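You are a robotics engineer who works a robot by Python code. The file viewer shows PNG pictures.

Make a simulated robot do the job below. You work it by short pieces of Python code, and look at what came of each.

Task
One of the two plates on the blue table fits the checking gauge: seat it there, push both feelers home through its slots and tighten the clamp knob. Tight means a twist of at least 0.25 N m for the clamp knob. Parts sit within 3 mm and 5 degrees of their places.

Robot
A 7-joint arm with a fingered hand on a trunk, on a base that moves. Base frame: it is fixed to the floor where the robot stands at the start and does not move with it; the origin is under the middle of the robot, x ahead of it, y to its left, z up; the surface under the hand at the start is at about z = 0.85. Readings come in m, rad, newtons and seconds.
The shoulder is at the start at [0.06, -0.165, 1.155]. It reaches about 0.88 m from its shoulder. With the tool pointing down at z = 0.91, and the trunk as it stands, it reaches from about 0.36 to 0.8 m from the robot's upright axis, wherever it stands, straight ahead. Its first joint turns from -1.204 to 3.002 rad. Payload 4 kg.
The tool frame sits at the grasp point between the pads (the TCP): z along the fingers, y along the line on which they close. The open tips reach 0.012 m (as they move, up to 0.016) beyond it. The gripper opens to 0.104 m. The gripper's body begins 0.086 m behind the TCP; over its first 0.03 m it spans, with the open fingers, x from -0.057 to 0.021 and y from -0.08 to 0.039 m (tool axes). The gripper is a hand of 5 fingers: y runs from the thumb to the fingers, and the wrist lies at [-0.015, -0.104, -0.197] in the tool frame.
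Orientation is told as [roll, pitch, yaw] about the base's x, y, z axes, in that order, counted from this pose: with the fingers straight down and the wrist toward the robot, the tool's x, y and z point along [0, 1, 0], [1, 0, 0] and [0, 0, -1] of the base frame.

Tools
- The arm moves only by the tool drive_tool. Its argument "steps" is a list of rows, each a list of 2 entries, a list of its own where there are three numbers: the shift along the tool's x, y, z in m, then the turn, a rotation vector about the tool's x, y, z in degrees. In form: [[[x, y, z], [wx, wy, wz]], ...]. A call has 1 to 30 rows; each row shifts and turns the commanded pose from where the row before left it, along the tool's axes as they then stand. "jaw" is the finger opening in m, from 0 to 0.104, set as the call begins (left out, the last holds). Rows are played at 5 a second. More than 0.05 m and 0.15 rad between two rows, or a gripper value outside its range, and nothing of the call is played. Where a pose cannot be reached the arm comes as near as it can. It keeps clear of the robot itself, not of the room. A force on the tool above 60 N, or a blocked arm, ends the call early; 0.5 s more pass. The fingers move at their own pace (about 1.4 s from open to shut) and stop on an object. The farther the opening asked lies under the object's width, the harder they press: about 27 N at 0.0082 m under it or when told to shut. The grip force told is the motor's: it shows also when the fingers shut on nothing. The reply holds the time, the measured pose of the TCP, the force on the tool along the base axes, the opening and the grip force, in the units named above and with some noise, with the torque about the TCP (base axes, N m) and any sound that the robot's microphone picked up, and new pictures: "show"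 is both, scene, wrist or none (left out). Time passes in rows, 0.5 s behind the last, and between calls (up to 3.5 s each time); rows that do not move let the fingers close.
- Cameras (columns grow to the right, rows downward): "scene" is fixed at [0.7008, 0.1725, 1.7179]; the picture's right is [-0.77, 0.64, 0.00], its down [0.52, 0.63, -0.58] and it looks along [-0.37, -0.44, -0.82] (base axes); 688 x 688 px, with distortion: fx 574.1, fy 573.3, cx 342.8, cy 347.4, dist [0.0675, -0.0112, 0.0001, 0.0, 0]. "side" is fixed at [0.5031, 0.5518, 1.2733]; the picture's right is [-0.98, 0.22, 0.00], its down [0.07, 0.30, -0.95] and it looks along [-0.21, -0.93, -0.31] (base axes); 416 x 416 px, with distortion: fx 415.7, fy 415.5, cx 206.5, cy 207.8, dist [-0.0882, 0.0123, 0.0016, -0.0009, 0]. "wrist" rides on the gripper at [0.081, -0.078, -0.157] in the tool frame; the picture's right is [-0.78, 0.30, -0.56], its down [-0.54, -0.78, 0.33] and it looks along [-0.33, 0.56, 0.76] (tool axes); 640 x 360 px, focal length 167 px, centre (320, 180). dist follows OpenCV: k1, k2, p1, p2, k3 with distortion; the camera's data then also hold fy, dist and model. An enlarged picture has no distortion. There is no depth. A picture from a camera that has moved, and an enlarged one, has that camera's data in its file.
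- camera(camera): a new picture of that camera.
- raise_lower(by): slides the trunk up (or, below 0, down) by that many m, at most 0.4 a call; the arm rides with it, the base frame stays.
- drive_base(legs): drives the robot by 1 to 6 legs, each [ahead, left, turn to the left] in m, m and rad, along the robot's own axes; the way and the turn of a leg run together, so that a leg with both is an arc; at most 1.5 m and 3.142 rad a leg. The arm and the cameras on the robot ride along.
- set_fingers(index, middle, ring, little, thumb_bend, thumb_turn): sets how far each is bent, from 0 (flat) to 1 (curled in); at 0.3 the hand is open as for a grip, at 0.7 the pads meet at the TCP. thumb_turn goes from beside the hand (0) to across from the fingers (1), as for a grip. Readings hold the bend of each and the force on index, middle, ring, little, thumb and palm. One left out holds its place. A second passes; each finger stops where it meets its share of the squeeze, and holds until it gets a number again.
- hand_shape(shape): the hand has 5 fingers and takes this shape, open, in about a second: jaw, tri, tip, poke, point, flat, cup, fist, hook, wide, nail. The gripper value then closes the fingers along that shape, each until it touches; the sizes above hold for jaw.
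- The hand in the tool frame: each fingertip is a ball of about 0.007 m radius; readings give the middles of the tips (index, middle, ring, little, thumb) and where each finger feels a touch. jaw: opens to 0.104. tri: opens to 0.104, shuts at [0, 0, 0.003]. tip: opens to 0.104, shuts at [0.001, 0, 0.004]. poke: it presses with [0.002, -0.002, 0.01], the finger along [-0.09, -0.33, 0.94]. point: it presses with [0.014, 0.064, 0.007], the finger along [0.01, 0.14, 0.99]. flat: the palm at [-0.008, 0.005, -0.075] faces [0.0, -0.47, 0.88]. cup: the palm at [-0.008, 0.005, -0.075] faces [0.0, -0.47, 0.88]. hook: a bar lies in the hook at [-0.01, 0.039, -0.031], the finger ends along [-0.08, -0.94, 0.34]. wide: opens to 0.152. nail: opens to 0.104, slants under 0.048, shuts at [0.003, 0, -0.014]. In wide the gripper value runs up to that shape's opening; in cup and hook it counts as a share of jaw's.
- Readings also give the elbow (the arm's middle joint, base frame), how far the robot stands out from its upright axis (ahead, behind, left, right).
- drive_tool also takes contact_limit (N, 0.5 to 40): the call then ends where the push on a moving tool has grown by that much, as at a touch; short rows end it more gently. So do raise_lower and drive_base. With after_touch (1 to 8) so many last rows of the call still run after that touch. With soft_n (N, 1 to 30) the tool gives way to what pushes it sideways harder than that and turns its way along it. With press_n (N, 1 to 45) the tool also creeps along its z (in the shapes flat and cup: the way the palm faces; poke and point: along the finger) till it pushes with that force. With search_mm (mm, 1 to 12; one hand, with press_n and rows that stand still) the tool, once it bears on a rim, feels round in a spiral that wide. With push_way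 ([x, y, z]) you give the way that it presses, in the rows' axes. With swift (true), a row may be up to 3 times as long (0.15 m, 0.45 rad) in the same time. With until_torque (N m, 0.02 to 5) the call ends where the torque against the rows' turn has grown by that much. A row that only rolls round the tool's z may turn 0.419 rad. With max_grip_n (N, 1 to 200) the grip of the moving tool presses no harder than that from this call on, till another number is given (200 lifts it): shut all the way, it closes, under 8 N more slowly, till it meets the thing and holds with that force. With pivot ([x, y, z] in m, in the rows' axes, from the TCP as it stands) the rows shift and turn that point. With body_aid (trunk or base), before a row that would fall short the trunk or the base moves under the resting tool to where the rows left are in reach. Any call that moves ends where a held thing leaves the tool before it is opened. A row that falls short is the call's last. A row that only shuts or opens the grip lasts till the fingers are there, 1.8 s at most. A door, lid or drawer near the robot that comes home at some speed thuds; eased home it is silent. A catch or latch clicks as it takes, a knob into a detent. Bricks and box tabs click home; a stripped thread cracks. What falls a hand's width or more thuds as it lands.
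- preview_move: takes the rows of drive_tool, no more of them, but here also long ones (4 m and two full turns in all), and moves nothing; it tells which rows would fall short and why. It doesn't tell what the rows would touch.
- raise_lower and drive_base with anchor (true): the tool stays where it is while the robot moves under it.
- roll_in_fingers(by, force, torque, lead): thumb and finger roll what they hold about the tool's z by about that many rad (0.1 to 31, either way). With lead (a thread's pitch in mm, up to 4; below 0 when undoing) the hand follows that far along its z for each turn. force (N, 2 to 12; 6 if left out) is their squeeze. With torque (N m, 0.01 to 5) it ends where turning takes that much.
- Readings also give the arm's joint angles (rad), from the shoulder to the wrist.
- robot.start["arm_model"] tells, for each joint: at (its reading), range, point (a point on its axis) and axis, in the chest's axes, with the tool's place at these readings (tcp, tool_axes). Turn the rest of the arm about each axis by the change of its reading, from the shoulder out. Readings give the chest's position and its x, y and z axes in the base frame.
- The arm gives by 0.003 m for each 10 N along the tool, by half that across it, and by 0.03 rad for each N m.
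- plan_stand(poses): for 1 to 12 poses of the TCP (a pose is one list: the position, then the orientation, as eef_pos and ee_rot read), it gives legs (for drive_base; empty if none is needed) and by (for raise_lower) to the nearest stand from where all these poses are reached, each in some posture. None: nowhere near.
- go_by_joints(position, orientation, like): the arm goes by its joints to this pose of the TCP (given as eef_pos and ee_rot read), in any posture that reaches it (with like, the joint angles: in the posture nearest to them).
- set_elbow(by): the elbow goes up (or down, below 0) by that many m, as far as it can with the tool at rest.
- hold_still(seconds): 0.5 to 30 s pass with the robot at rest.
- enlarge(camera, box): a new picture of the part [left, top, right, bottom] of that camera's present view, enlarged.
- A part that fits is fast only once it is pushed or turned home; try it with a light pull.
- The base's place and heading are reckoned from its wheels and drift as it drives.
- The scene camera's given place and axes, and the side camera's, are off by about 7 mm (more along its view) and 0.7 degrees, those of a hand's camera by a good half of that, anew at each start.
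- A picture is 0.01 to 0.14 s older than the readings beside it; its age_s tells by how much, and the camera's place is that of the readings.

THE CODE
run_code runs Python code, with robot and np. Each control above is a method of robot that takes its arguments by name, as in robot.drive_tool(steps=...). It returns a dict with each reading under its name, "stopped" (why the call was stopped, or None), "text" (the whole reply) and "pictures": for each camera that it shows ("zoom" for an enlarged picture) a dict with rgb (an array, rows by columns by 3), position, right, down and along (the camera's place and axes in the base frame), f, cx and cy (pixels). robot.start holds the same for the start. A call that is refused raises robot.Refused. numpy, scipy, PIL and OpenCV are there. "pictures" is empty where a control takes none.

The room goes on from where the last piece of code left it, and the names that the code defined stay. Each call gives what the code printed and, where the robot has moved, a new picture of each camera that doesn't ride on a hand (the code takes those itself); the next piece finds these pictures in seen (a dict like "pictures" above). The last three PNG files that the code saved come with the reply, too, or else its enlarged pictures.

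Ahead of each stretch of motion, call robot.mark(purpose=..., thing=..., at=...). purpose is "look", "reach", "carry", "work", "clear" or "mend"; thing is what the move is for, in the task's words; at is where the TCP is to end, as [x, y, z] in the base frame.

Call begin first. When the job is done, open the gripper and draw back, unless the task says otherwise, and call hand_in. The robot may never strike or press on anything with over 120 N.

Request:
begin()

```text
The code runs in /workdir/runs/start0.
clock: 0.0
eef_pos: [0.3507, -0.3877, 1.1314]
ee_rot: [0.002, 0.0, 0.0]
contact_force: [0.4, 0.3, -0.3]
ft_torque: [0.02, -0.01, -0.02]
grip_width: 0.1033
grip_force: 0.0
shape: jaw
bend: [0.3, 0.3, 0.3, 0.3, 0.3, 0.97]
finger forces: [0.0, 0.0, 0.0, 0.1, 0.0, 0.0]
fingertips: [[0.0067, 0.0577, 0.0028], [-0.0111, 0.0589, 0.0042], [-0.0278, 0.0589, -0.0001], [-0.0425, 0.0575, -0.0186], [-0.0004, -0.0589, 0.0026]]
joint angles: [0.792, 2.234, -0.532, 2.168, 2.009, -0.97, 0.225]
elbow: [-0.0712, -0.4379, 1.3071]
trunk travel left (down, up): [-0.65, 0.26]
robot x, y, heading: [0.0018, -0.0011, -0.002]
stands out: [0.427, 0.24, 0.24, 0.516]
chest position: [0.0, -0.0034, 1.1553]
chest axes: [[1.0, 0.0, -0.0003], [0.0, 1.0, 0.0037], [0.0003, -0.0037, 1.0]]
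at 0 s; pictures: scene, side
```

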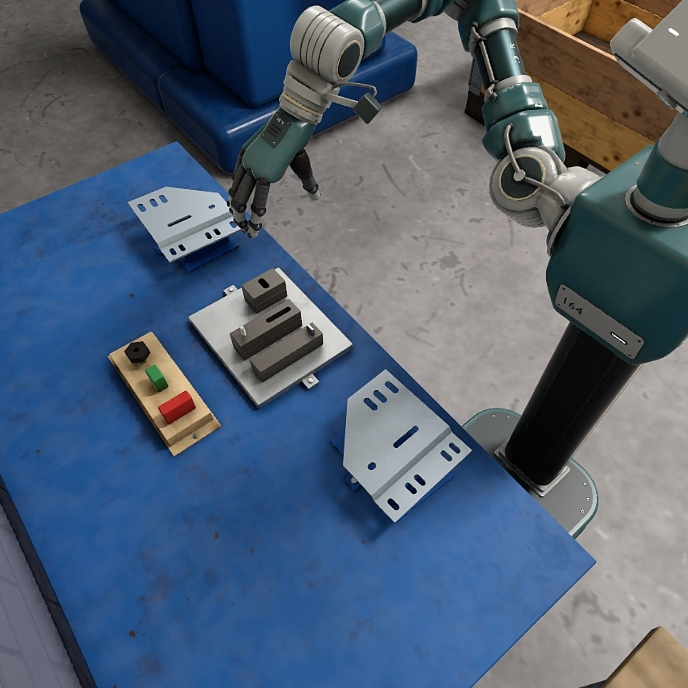

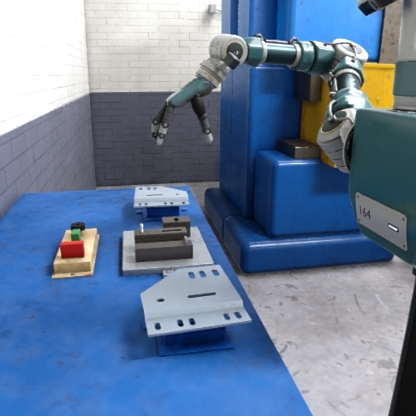

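```python
print(robot.start.keys())
print(robot.start['text'])
for k,v in robot.start['pictures'].items():
    print(k, {kk:(vv if kk!='rgb' else vv.shape) for kk,vv in v.items()})
print(robot.start['arm_model'])
r=robot.enlarge(camera='scene', box=[175,250,365,440])
print(r['text'])
r=robot.enlarge(camera='scene', box=[95,320,235,460])
r=robot.enlarge(camera='scene', box=[320,360,490,530])
```

```text
dict_keys(['stopped', 'text', 'clock', 'eef_pos', 'ee_rot', 'contact_force', 'ft_torque', 'grip_width', 'grip_force', 'shape', 'bend', 'finger forces', 'fingertips', 'joint angles', 'elbow', 'trunk travel left (down, up)', 'robot x, y, heading', 'stands out', 'chest position', 'chest axes', 'pictures', 'arm_model'])
clock: 0.0
eef_pos: [0.3507, -0.3877, 1.1314]
ee_rot: [0.002, 0.0, 0.0]
contact_force: [0.4, 0.3, -0.3]
ft_torque: [0.02, -0.01, -0.02]
grip_width: 0.1033
grip_force: 0.0
shape: jaw
bend: [0.3, 0.3, 0.3, 0.3, 0.3, 0.97]
finger forces: [0.0, 0.0, 0.0, 0.1, 0.0, 0.0]
fingertips: [[0.0067, 0.0577, 0.0028], [-0.0111, 0.0589, 0.0042], [-0.0278, 0.0589, -0.0001], [-0.0425, 0.0575, -0.0186], [-0.0004, -0.0589, 0.0026]]
joint angles: [0.792, 2.234, -0.532, 2.168, 2.009, -0.97, 0.225]
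elbow: [-0.0712, -0.4379, 1.3071]
trunk travel left (down, up): [-0.65, 0.26]
robot x, y, heading: [0.0018, -0.0011, -0.002]
stands out: [0.427, 0.24, 0.24, 0.516]
chest position: [0.0, -0.0034, 1.1553]
chest axes: [[1.0, 0.0, -0.0003], [0.0, 1.0, 0.0037], [0.0003, -0.0037, 1.0]]
scene {'position': array([0.7008, 0.1725, 1.7179]), 'right': array([-0.7679,  0.6406,  0.    ]), 'down': array([ 0.5223,  0.6261, -0.5789]), 'along': array([-0.3708, -0.4445, -0.8154]), 'f': 574.1, 'cx': 342.8, 'cy': 347.4, 'fy': 573.3, 'dist': array([ 0.0675, -0.0112,  0.0001,  0.    ,  0.    ]), 'model': 'radial', 'age_s': 0.124, 'rgb': (688, 688, 3)}
wrist {'position': array([ 0.2728, -0.3044,  1.2884]), 'right': array([ 0.2961, -0.7764,  0.5562]), 'down': array([-0.7776, -0.5343, -0.3317]), 'along': array([ 0.5547, -0.3343, -0.762 ]), 'f': 166.7, 'cx': 320.0, 'cy': 180.0, 'age_s': 0.033, 'rgb': (360, 640, 3)}
side {'position': array([0.5031, 0.5518, 1.2733]), 'right': array([-0.9757,  0.2189,  0.    ]), 'down': array([ 0.0684,  0.3048, -0.95  ]), 'along': array([-0.208 , -0.9269, -0.3124]), 'f': 415.7, 'cx': 206.5, 'cy': 207.8, 'fy': 415.5, 'dist': array([-0.0882,  0.0123,  0.0016, -0.0009,  0.    ]), 'model': 'radial', 'age_s': 0.108, 'rgb': (416, 416, 3)}
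{'at': [0.79186, 2.23367, -0.53198, 2.16735, 2.0094, -0.9704, 0.22532], 'range': [[-1.15192, 2.96706], [-0.40143, 2.56563], [-2.56563, 2.56563], [0.03491, 2.51327], [-2.86234, 2.86234], [-2.00713, 2.00713], [-3.00197, 3.00197]], 'point': [[0.0597, -0.0908, 0.0003], [0.0597, -0.1608, 0.0005], [0.015, -0.241, 0.0449], [-0.0714, -0.4344, 0.1551], [0.0319, -0.432, 0.1693], [0.2456, -0.3918, 0.1762], [0.2787, -0.3921, 0.1323]], 'axis': [[0.0, -1.0, 0.0037], [-0.7023, -0.0026, -0.7118], [-0.4381, -0.7866, 0.4351], [-0.1273, 0.5334, 0.8362], [0.9823, 0.1847, 0.0318], [0.1785, -0.9738, 0.1406], [0.602, -0.0049, -0.7985]], 'slides': [False, False, False, False, False, False, False], 'tcp': [0.3501, -0.3781, -0.0211], 'tool_axes': [[-0.0001, 1.0, -0.0063], [1.0, 0.0001, 0.0002], [0.0002, -0.0063, -1.0]]}
3.62 times; it has an f, cx and cy of its own
at 0 s; pictures: 002_zoom.png, 003_zoom.png, 004_zoom.png
```

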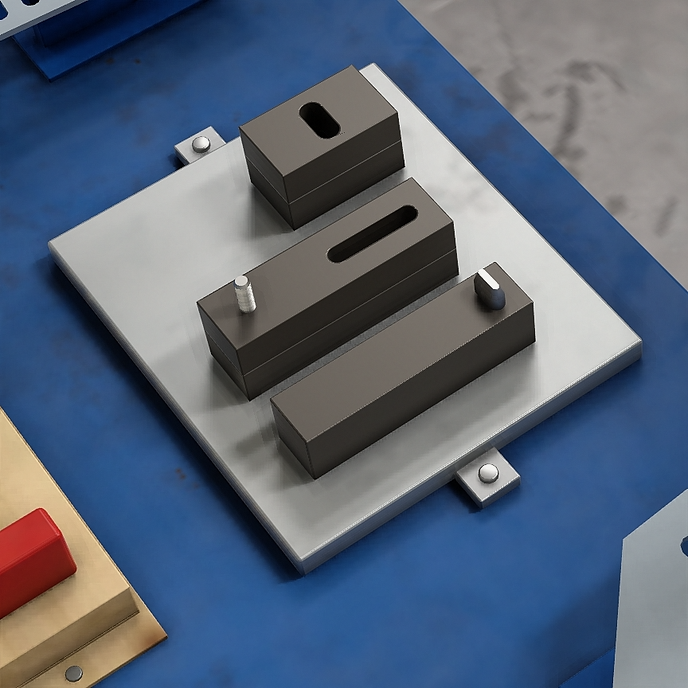

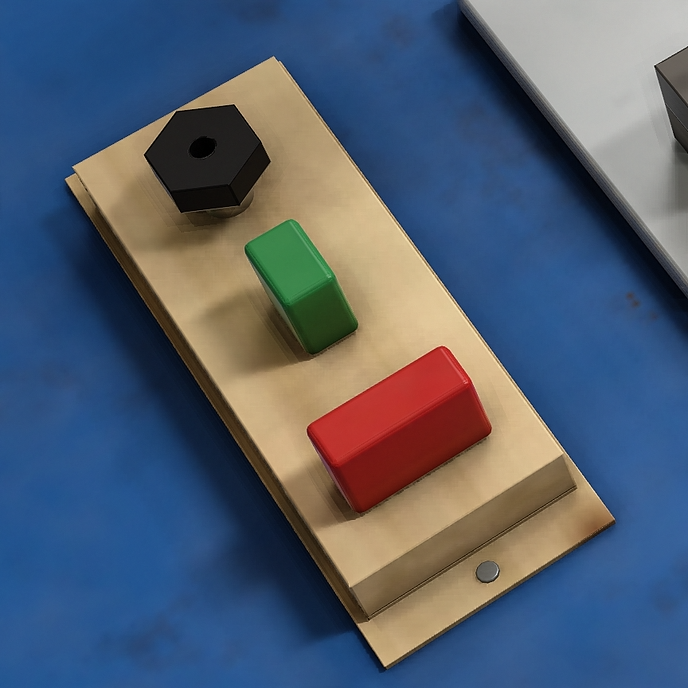

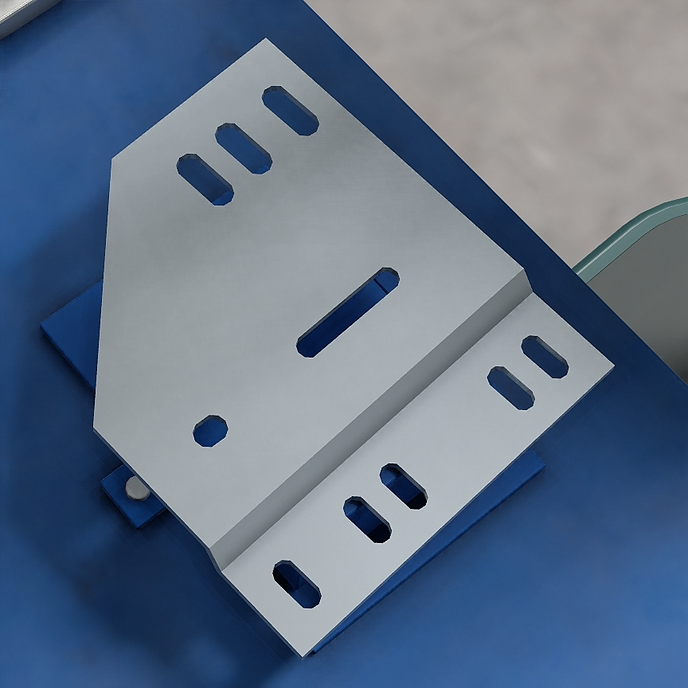

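```python
r=robot.enlarge(camera='scene', box=[115,160,255,300])
r=robot.enlarge(camera='side', box=[125,250,265,390])
r=robot.enlarge(camera='side', box=[110,170,230,290])
print(r['pictures']['zoom'].keys())
```

```text
dict_keys(['position', 'right', 'down', 'along', 'f', 'cx', 'cy', 'age_s', 'rgb'])
at 0 s; pictures: 005_zoom.png, 006_zoom.png, 007_zoom.png
```

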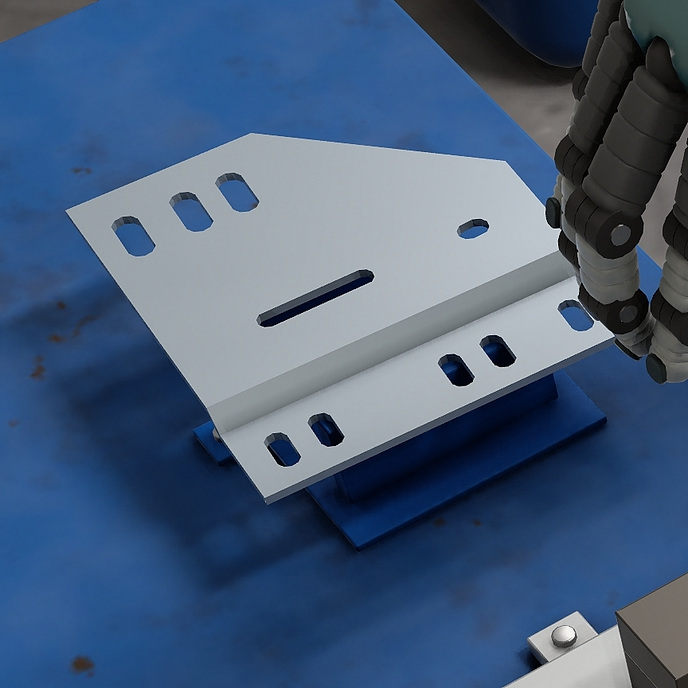

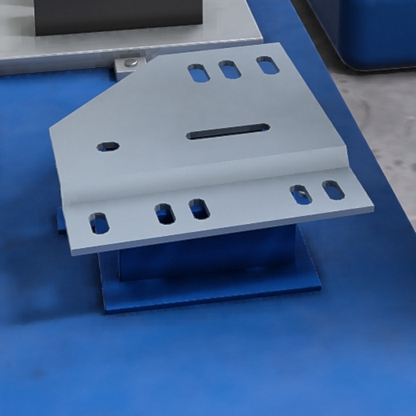

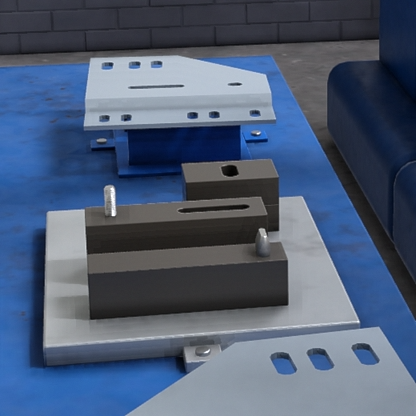

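```python
import cv2, pickle
from PIL import Image
from scipy.spatial.transform import Rotation as Rot
from scipy.optimize import least_squares
np.set_printoptions(precision=4, suppress=True, linewidth=150)
def proj(cam,P):
    P=np.atleast_2d(np.asarray(P,float))-cam['position']
    x=P@cam['right']/(P@cam['along']); y=P@cam['down']/(P@cam['along'])
    if 'dist' in cam:
        k1,k2,p1,p2,k3=cam['dist']; r2=x*x+y*y; g=1+k1*r2+k2*r2**2+k3*r2**3
        x,y=x*g+2*p1*x*y+p2*(r2+2*x*x), y*g+p1*(r2+2*y*y)+2*p2*x*y
    return np.stack([cam['f']*x+cam['cx'], cam.get('fy',cam['f'])*y+cam['cy']],1)
def ray(cam,uv):
    u,v=uv
    if 'dist' in cam:
        K=np.array([[cam['f'],0,cam['cx']],[0,cam['fy'],cam['cy']],[0,0,1]])
        x,y=cv2.undistortPoints(np.array([[[u,v]]],float),K,np.asarray(cam['dist'],float))[0,0]
    else:
        x=(u-cam['cx'])/cam['f']; y=(v-cam['cy'])/cam['f']
    d=cam['along']+x*cam['right']+y*cam['down']
    return d/np.linalg.norm(d)
def onz(cam,uv,z):
    d=ray(cam,uv); return cam['position']+d*(z-cam['position'][2])/d[2]
def tri(obs):
    A=np.zeros((3,3));b=np.zeros(3)
    for c,uv in obs:
        d=ray(c,uv);M=np.eye(3)-np.outer(d,d);A+=M;b+=M@c['position']
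    P=np.linalg.solve(A,b)
    return P,[float(np.linalg.norm(np.cross(P-c['position'],ray(c,uv)))) for c,uv in obs]
def zoom(cam,box):
    return robot.enlarge(camera=cam,box=box)['pictures']['zoom']
def save(name,rgb,s=1):
    im=Image.fromarray(np.asarray(rgb).astype(np.uint8))
    if s!=1: im=im.resize((int(im.width*s),int(im.height*s)),Image.BICUBIC)
    im.save(name)
Z={}
Z['g_sc']=zoom('scene',[220,262,335,377])
Z['g_sd']=zoom('side',[125,205,200,280])
Z['r_sd']=zoom('side',[40,210,110,280])
for k in Z: print(k,{kk:vv for kk,vv in Z[k].items() if kk!='rgb'})
save('a.png',Z['g_sc']['rgb'],1.5);save('b.png',Z['g_sd']['rgb'],2);save('c.png',Z['r_sd']['rgb'],2)
```

```text
g_sc {'position': array([0.7008, 0.1725, 1.7179]), 'right': array([-0.7679,  0.6406,  0.    ]), 'down': array([ 0.5223,  0.6261, -0.5789]), 'along': array([-0.3708, -0.4445, -0.8154]), 'f': 3435.4, 'cx': 733.5, 'cy': 510.7, 'age_s': 0.124}
g_sd {'position': array([0.5031, 0.5518, 1.2733]), 'right': array([-0.9757,  0.2189,  0.    ]), 'down': array([ 0.0684,  0.3048, -0.95  ]), 'along': array([-0.208 , -0.9269, -0.3124]), 'f': 2291.8, 'cx': 451.6, 'cy': 15.6, 'age_s': 0.108}
r_sd {'position': array([0.5031, 0.5518, 1.2733]), 'right': array([-0.9757,  0.2189,  0.    ]), 'down': array([ 0.0684,  0.3048, -0.95  ]), 'along': array([-0.208 , -0.9269, -0.3124]), 'f': 2397.1, 'cx': 974.6, 'cy': -9.5, 'age_s': 0.108}
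at 0 s; pictures: a.png, b.png, c.png
```

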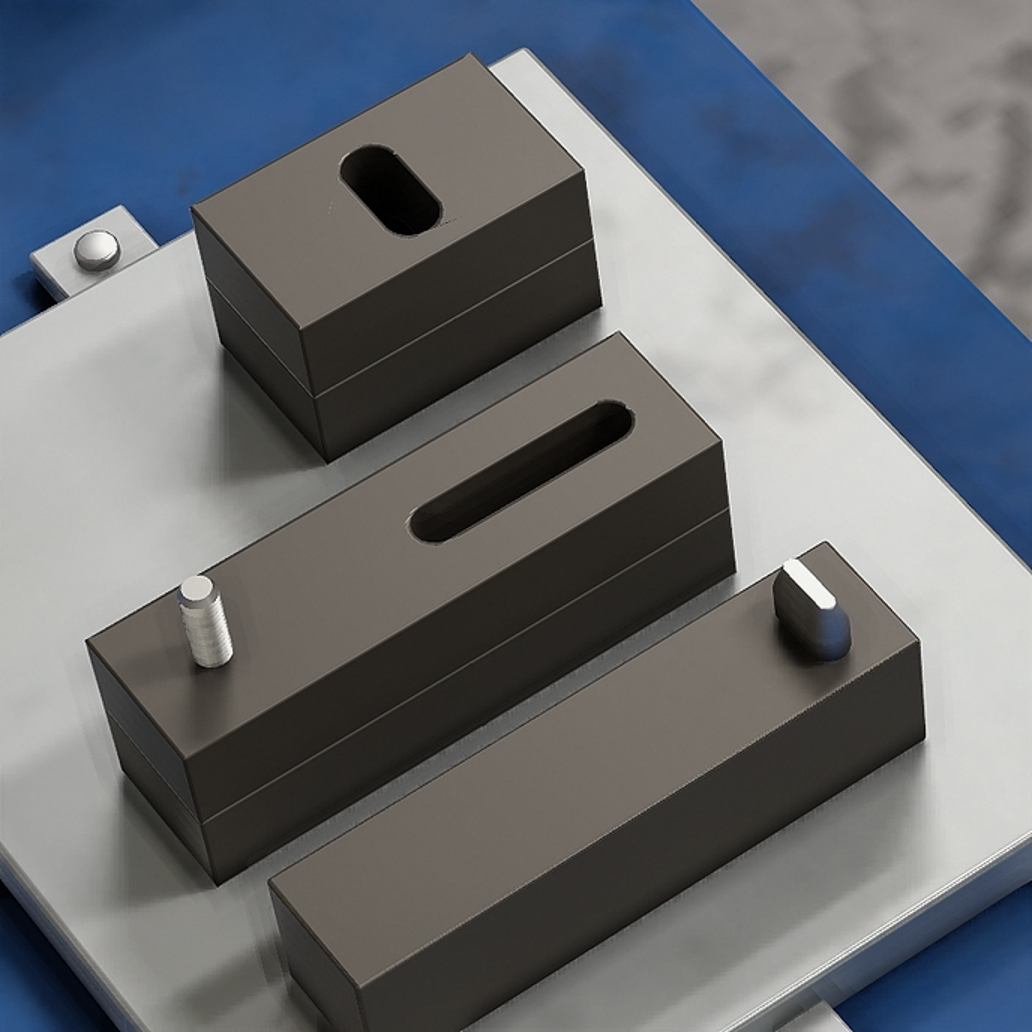

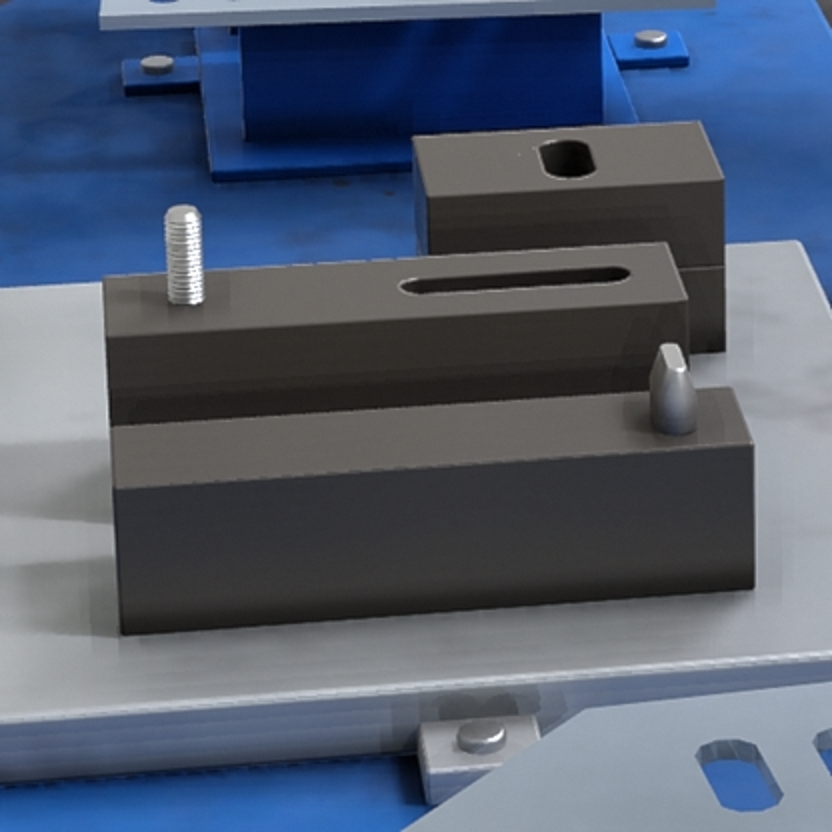

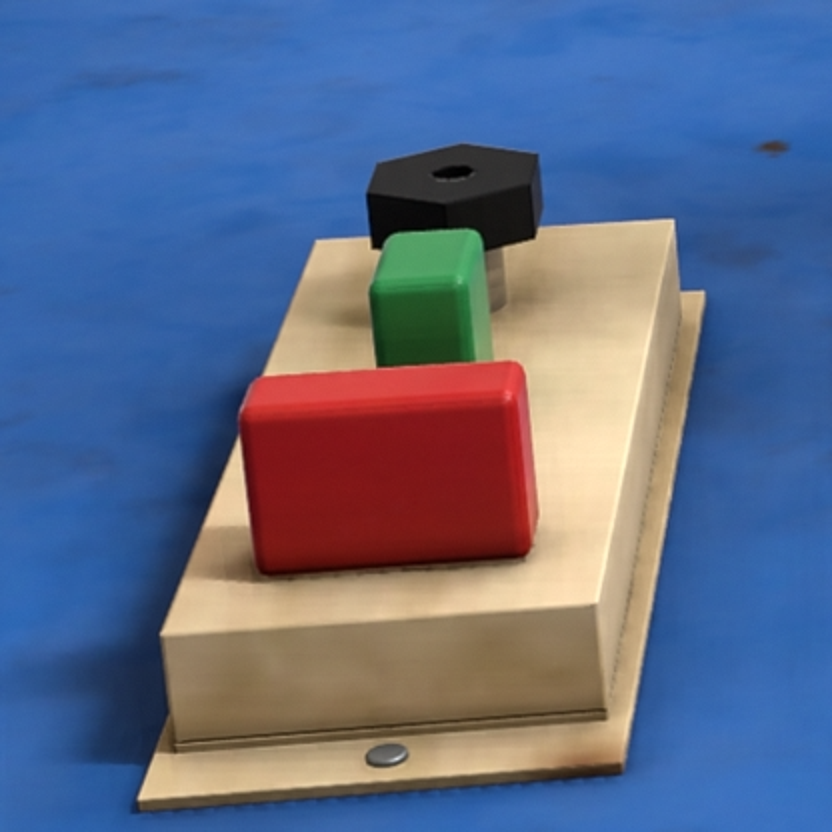

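```python
def us(uv,s): return ((uv[0]+0.5)/s-0.5,(uv[1]+0.5)/s-0.5)
G={'A1':((191,209),(413,137)),'A2':((472,54),(701,121)),'A3':((584,169),(724,178)),'A4':((302,329),(428,196)),
'B1':((86,640),(103,277)),'B2':((619,332),(667,242)),'B3':((722,439),(687,299)),'B4':((185,759),(107,337)),
'C1':((269,880),(111,427)),'C2':((826,541),(733,388)),'C3':((920,640),(754,443)),'C4':((357,986),(115,489)),
'stud':((197,587),(182,209)),'C3b':((927,738),(755,588)),'A3b':((602,306),(726,350)),'pin':((809,584),(671,357))}
for k,(a,b) in G.items():
    P,e=tri([(Z['g_sc'],us(a,1.5)),(Z['g_sd'],us(b,2))]); print(k,P,np.round(e,4))
w=robot.camera(camera='wrist')['pictures']['wrist']
save('a.png',w['rgb'],2)
Z['p_sc']=zoom('scene',[325,362,490,527])
Z['p_sd']=zoom('side',[133,250,258,375])
save('b.png',Z['p_sc']['rgb'],1.5);save('c.png',Z['p_sd']['rgb'],2.5)
```

```text
A1 [ 0.3863 -0.5064  0.8994] [0.0026 0.0026]
A2 [ 0.3148 -0.5052  0.8987] [0.0029 0.0029]
A3 [ 0.3166 -0.4625  0.8992] [0.0032 0.0032]
A4 [ 0.3876 -0.464   0.8996] [0.0029 0.0029]
B1 [ 0.4661 -0.4246  0.9004] [0.0023 0.0023]
B2 [ 0.3378 -0.4212  0.8997] [0.0029 0.0029]
B3 [ 0.3393 -0.3846  0.9001] [0.0033 0.0033]
B4 [ 0.4673 -0.3879  0.9005] [0.0023 0.0023]
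C1 [ 0.4684 -0.3598  0.8912] [0.0025 0.0025]
C2 [ 0.3343 -0.3573  0.8893] [0.0031 0.0031]
C3 [ 0.3358 -0.3249  0.8901] [0.0032 0.0032]
C4 [ 0.4693 -0.3294  0.8902] [0.0026 0.0026]
stud [ 0.4488 -0.4057  0.9222] [0.0024 0.0024]
C3b [ 0.3359 -0.3243  0.857 ] [0.0034 0.0034]
A3b [ 0.3167 -0.4618  0.8552] [0.0033 0.0033]
pin [ 0.3505 -0.3412  0.9045] [0.0032 0.0032]
at 0 s; pictures: a.png, b.png, c.png
```

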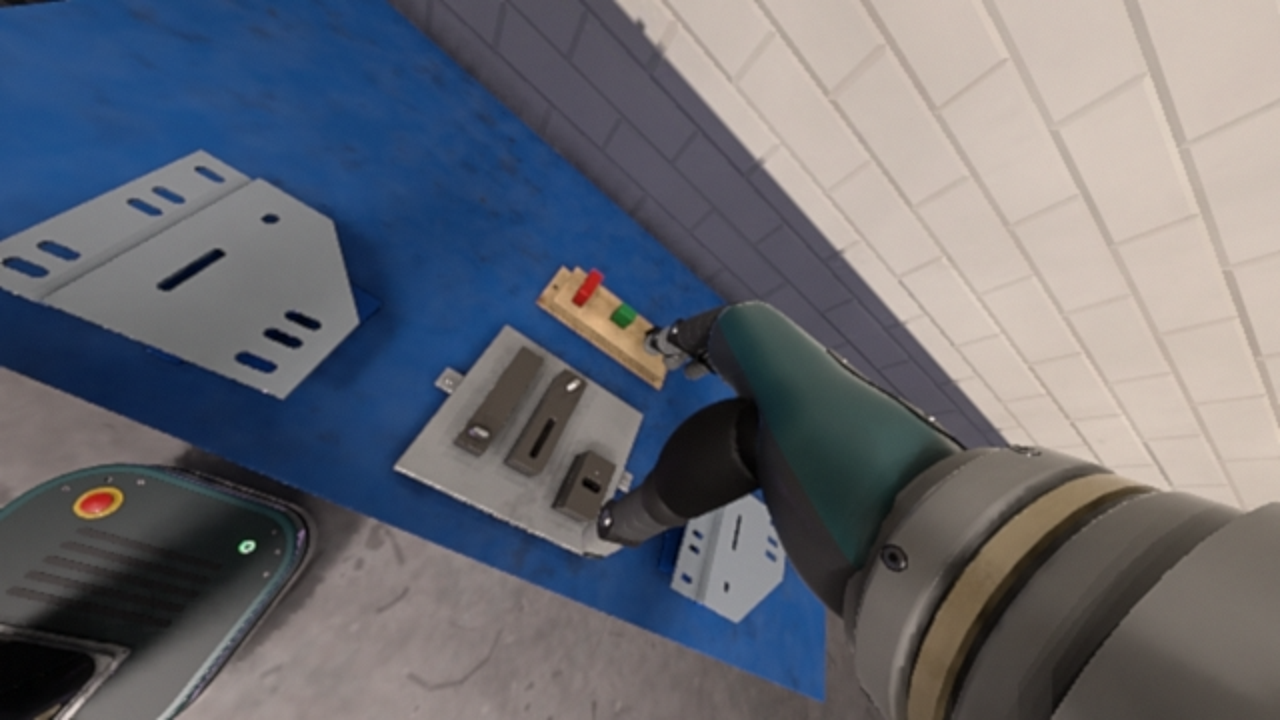

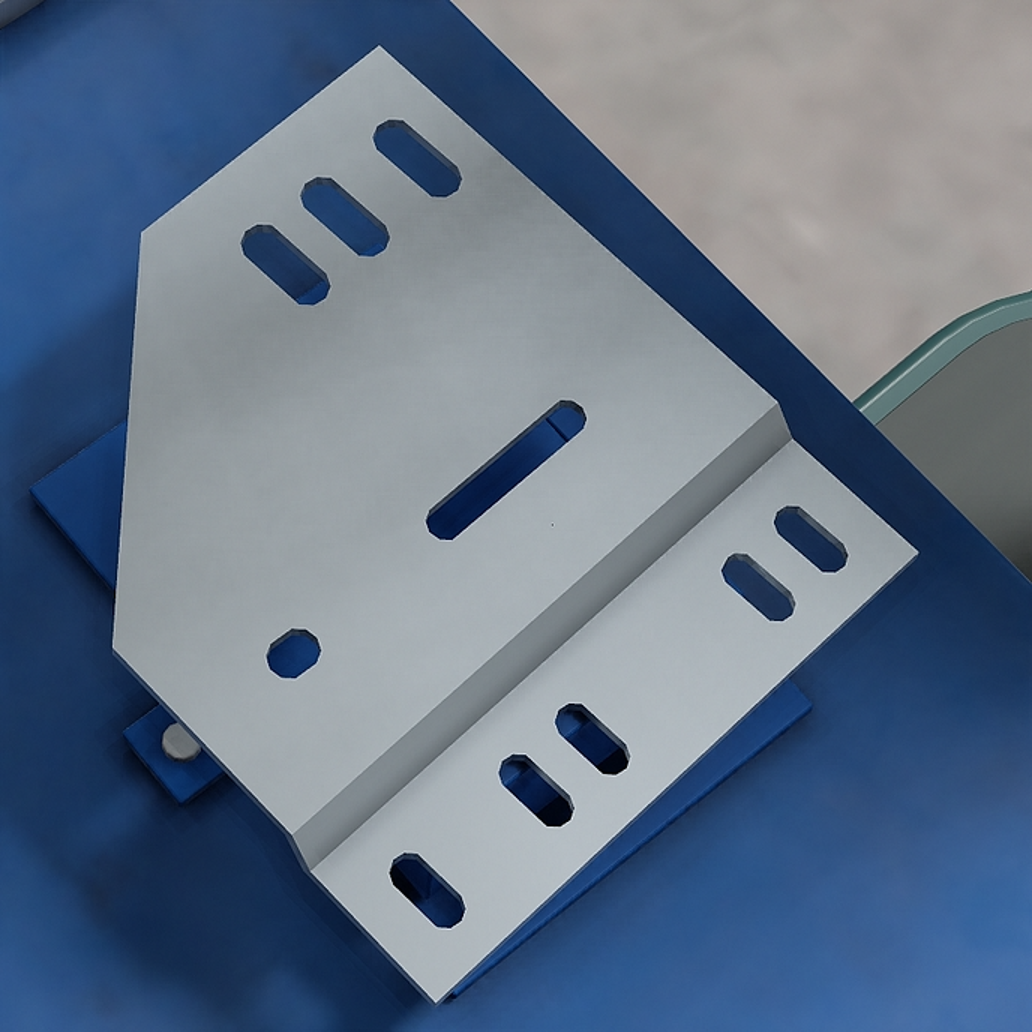

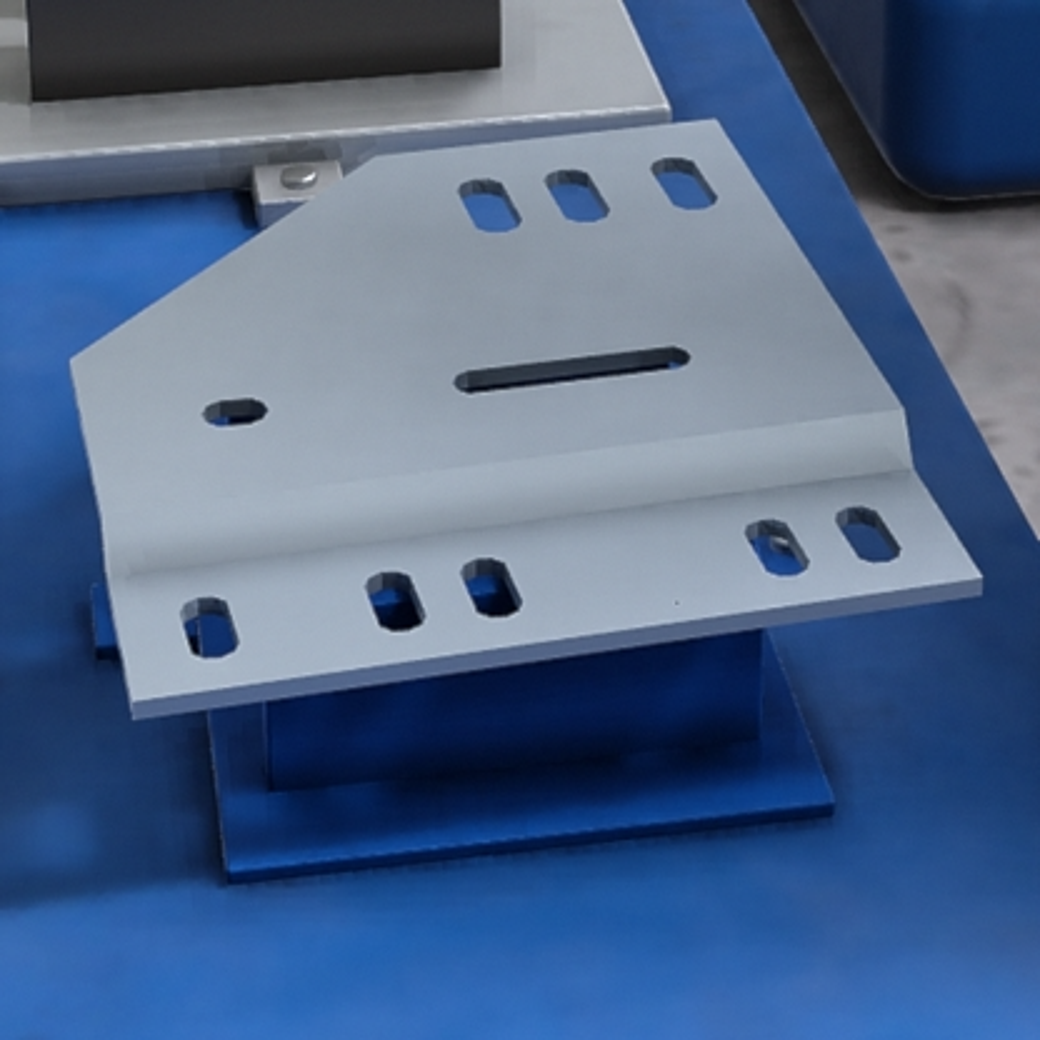

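```python
Z['g_w']=zoom('wrist',[190,155,330,285])
Z['p_w']=zoom('wrist',[0,65,195,205])
Z['r_w']=zoom('wrist',[255,115,355,205])
for k in ['g_w','p_w','r_w']: print(k,Z[k]['rgb'].shape,Z[k]['f'],Z[k]['cx'],Z[k]['cy'],Z[k]['position'])
save('a.png',Z['g_w']['rgb'],2);save('b.png',Z['p_w']['rgb'],2);save('c.png',Z['r_w']['rgb'],2)
```

```text
g_w (360, 640, 3) 461.6 486.2 69.2 [ 0.2728 -0.3044  1.2884]
p_w (360, 640, 3) 428.6 822.9 295.7 [ 0.2728 -0.3044  1.2884]
r_w (360, 640, 3) 666.8 380.0 260.0 [ 0.2728 -0.3044  1.2884]
at 0 s; pictures: a.png, b.png, c.png
```

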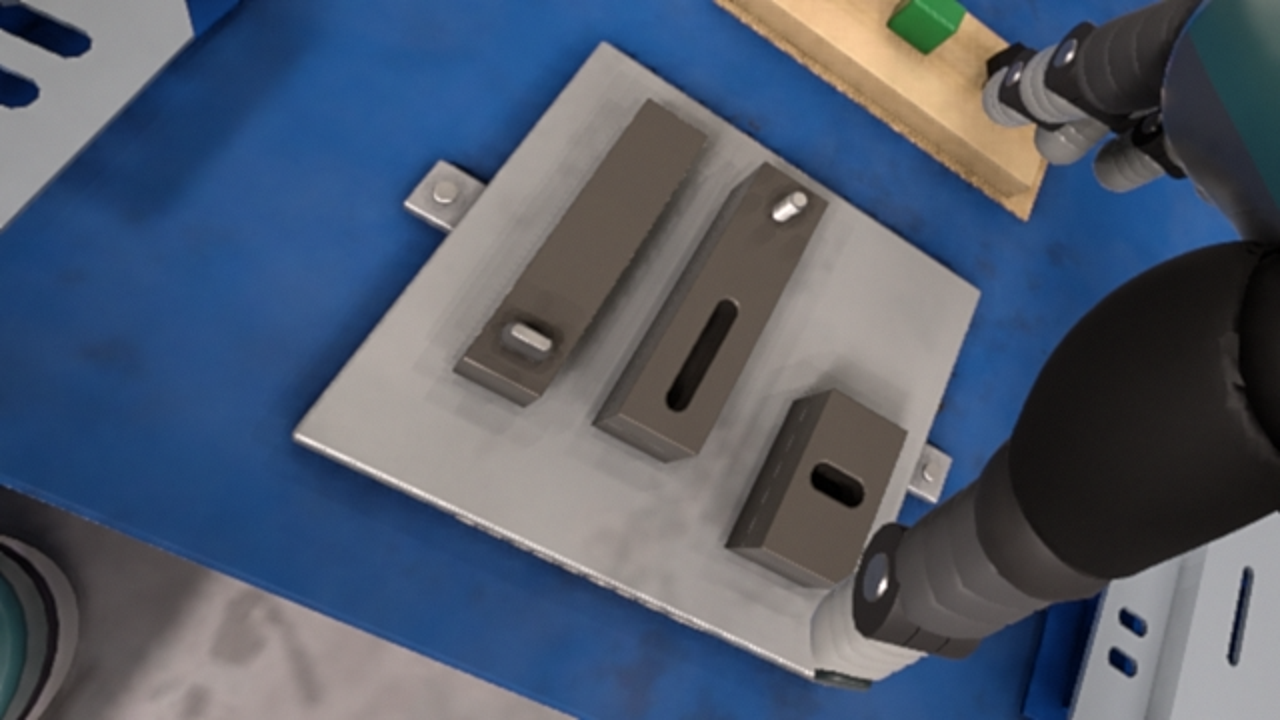

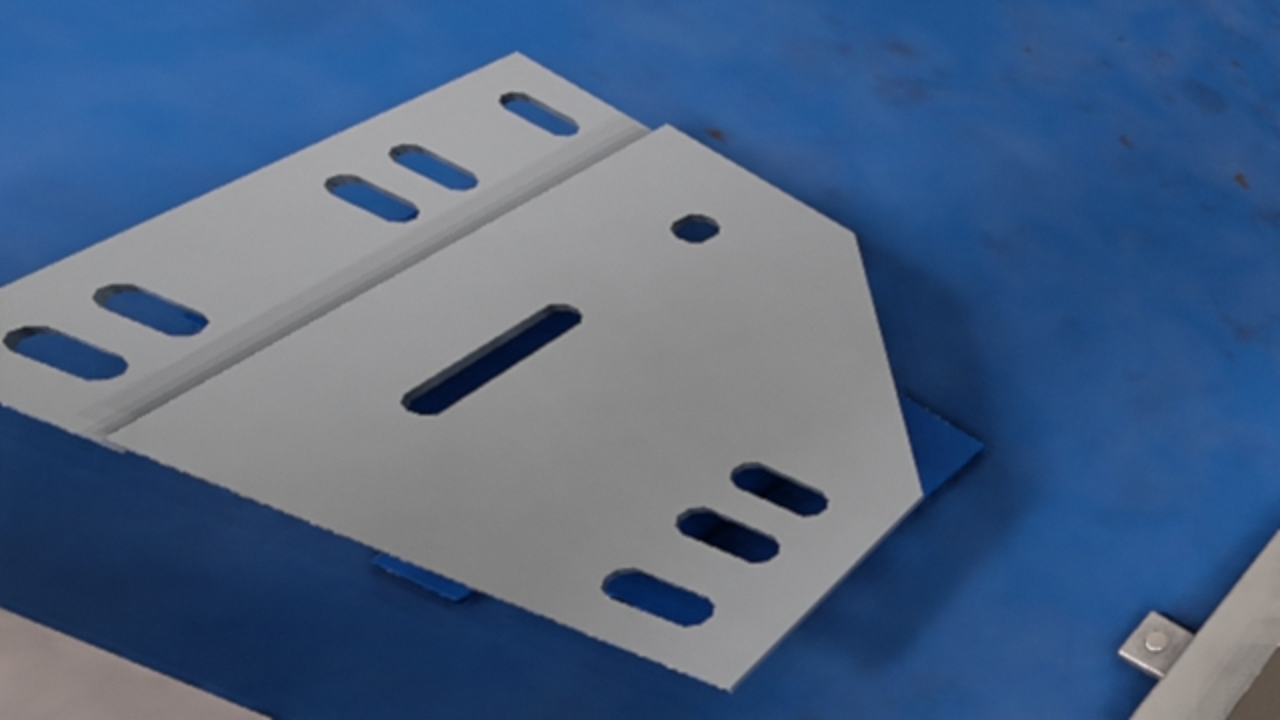

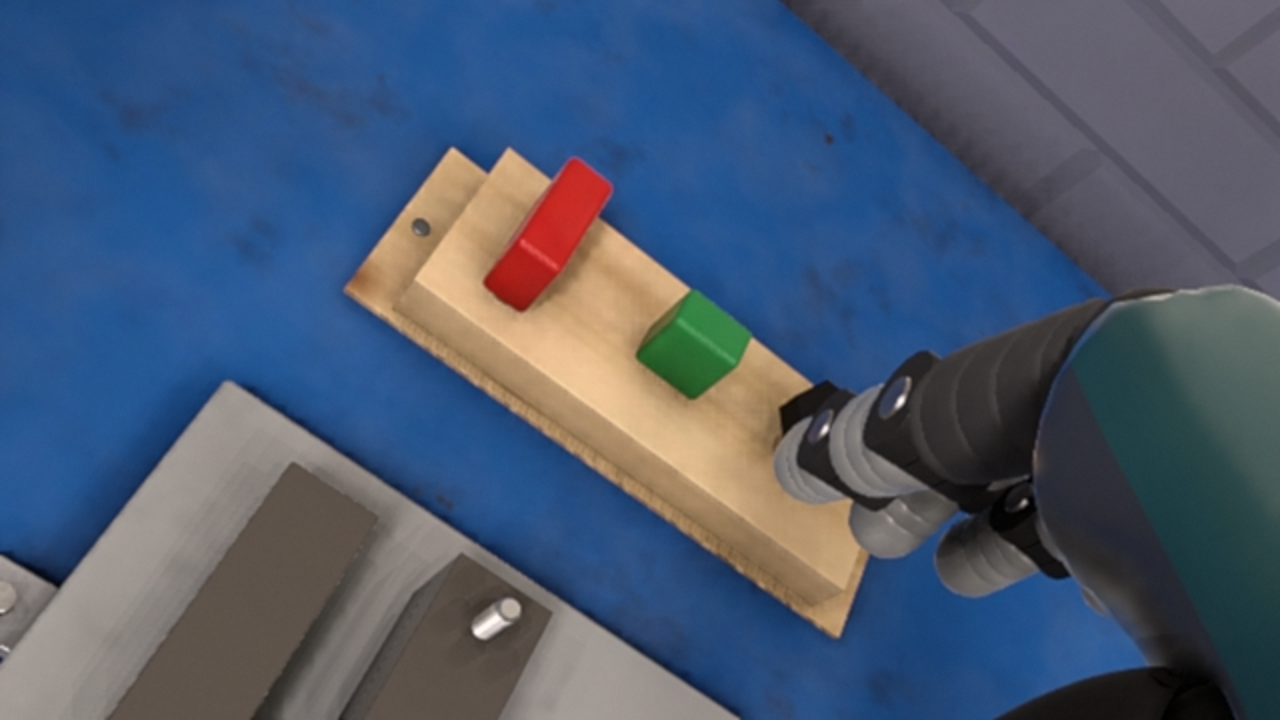

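```python
Z['h_sc']=zoom('scene',[210,130,330,250])
Z['h_sd']=zoom('side',[143,78,223,158])
Z['r_sc']=zoom('scene',[95,320,235,460])
R0=np.array([[0,1,0],[1,0,0],[0,0,-1.]]).T
def Rof(rpy): return Rot.from_euler('xyz',rpy).as_matrix()@R0
def rpyof(R): return Rot.from_matrix(R@R0.T).as_euler('xyz')
st=robot.start
tips=np.array(st['eef_pos'])+np.array(st['fingertips'])@Rof(st['ee_rot']).T
print(tips)
def mark(cam,pts,s=1.5,col=(255,0,0),rad=None,img=None):
    im=np.array(Image.fromarray(cam['rgb']).resize((int(cam['rgb'].shape[1]*s),int(cam['rgb'].shape[0]*s)),Image.BICUBIC)) if img is None else img
    for P,uv in zip(np.atleast_2d(pts),proj(cam,pts)):
        c=(int(round(((uv[0]+.5)*s-.5)*16)),int(round(((uv[1]+.5)*s-.5)*16)))
        r=3 if rad is None else rad*cam['f']*s/((P-cam['position'])@cam['along'])
        cv2.circle(im,c,int(r*16),col,1,cv2.LINE_AA,4)
    return im
save('a.png',mark(Z['h_sc'],tips,1.5,rad=0.007));save('b.png',mark(Z['h_sd'],tips,2.5,rad=0.007));save('c.png',mark(Z['g_w'],tips,2,rad=0.007))
print(proj(Z['h_sc'],tips)*1.5,proj(Z['h_sd'],tips)*2.5,proj(Z['g_w'],tips)*2)
```

```text
[[ 0.4084 -0.381   1.1286]
 [ 0.4096 -0.3988  1.1272]
 [ 0.4096 -0.4155  1.1314]
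 [ 0.4082 -0.4302  1.1499]
 [ 0.2918 -0.3881  1.1288]]
[[368.9788 927.8796]
 [304.4064 880.5303]
 [245.6386 809.4171]
 [187.663  677.285 ]
 [888.1313 608.6039]] [[185.2571 801.8723]
 [168.1086 795.0074]
 [157.5613 757.4864]
 [152.997  644.0198]
 [825.5836 772.9312]] [[1016.9704   90.6309]
 [1069.0952  128.5187]
 [1129.026   158.4309]
 [1224.3075  171.0799]
 [ 867.6849  616.2357]]
at 0 s; pictures: a.png, b.png, c.png
```

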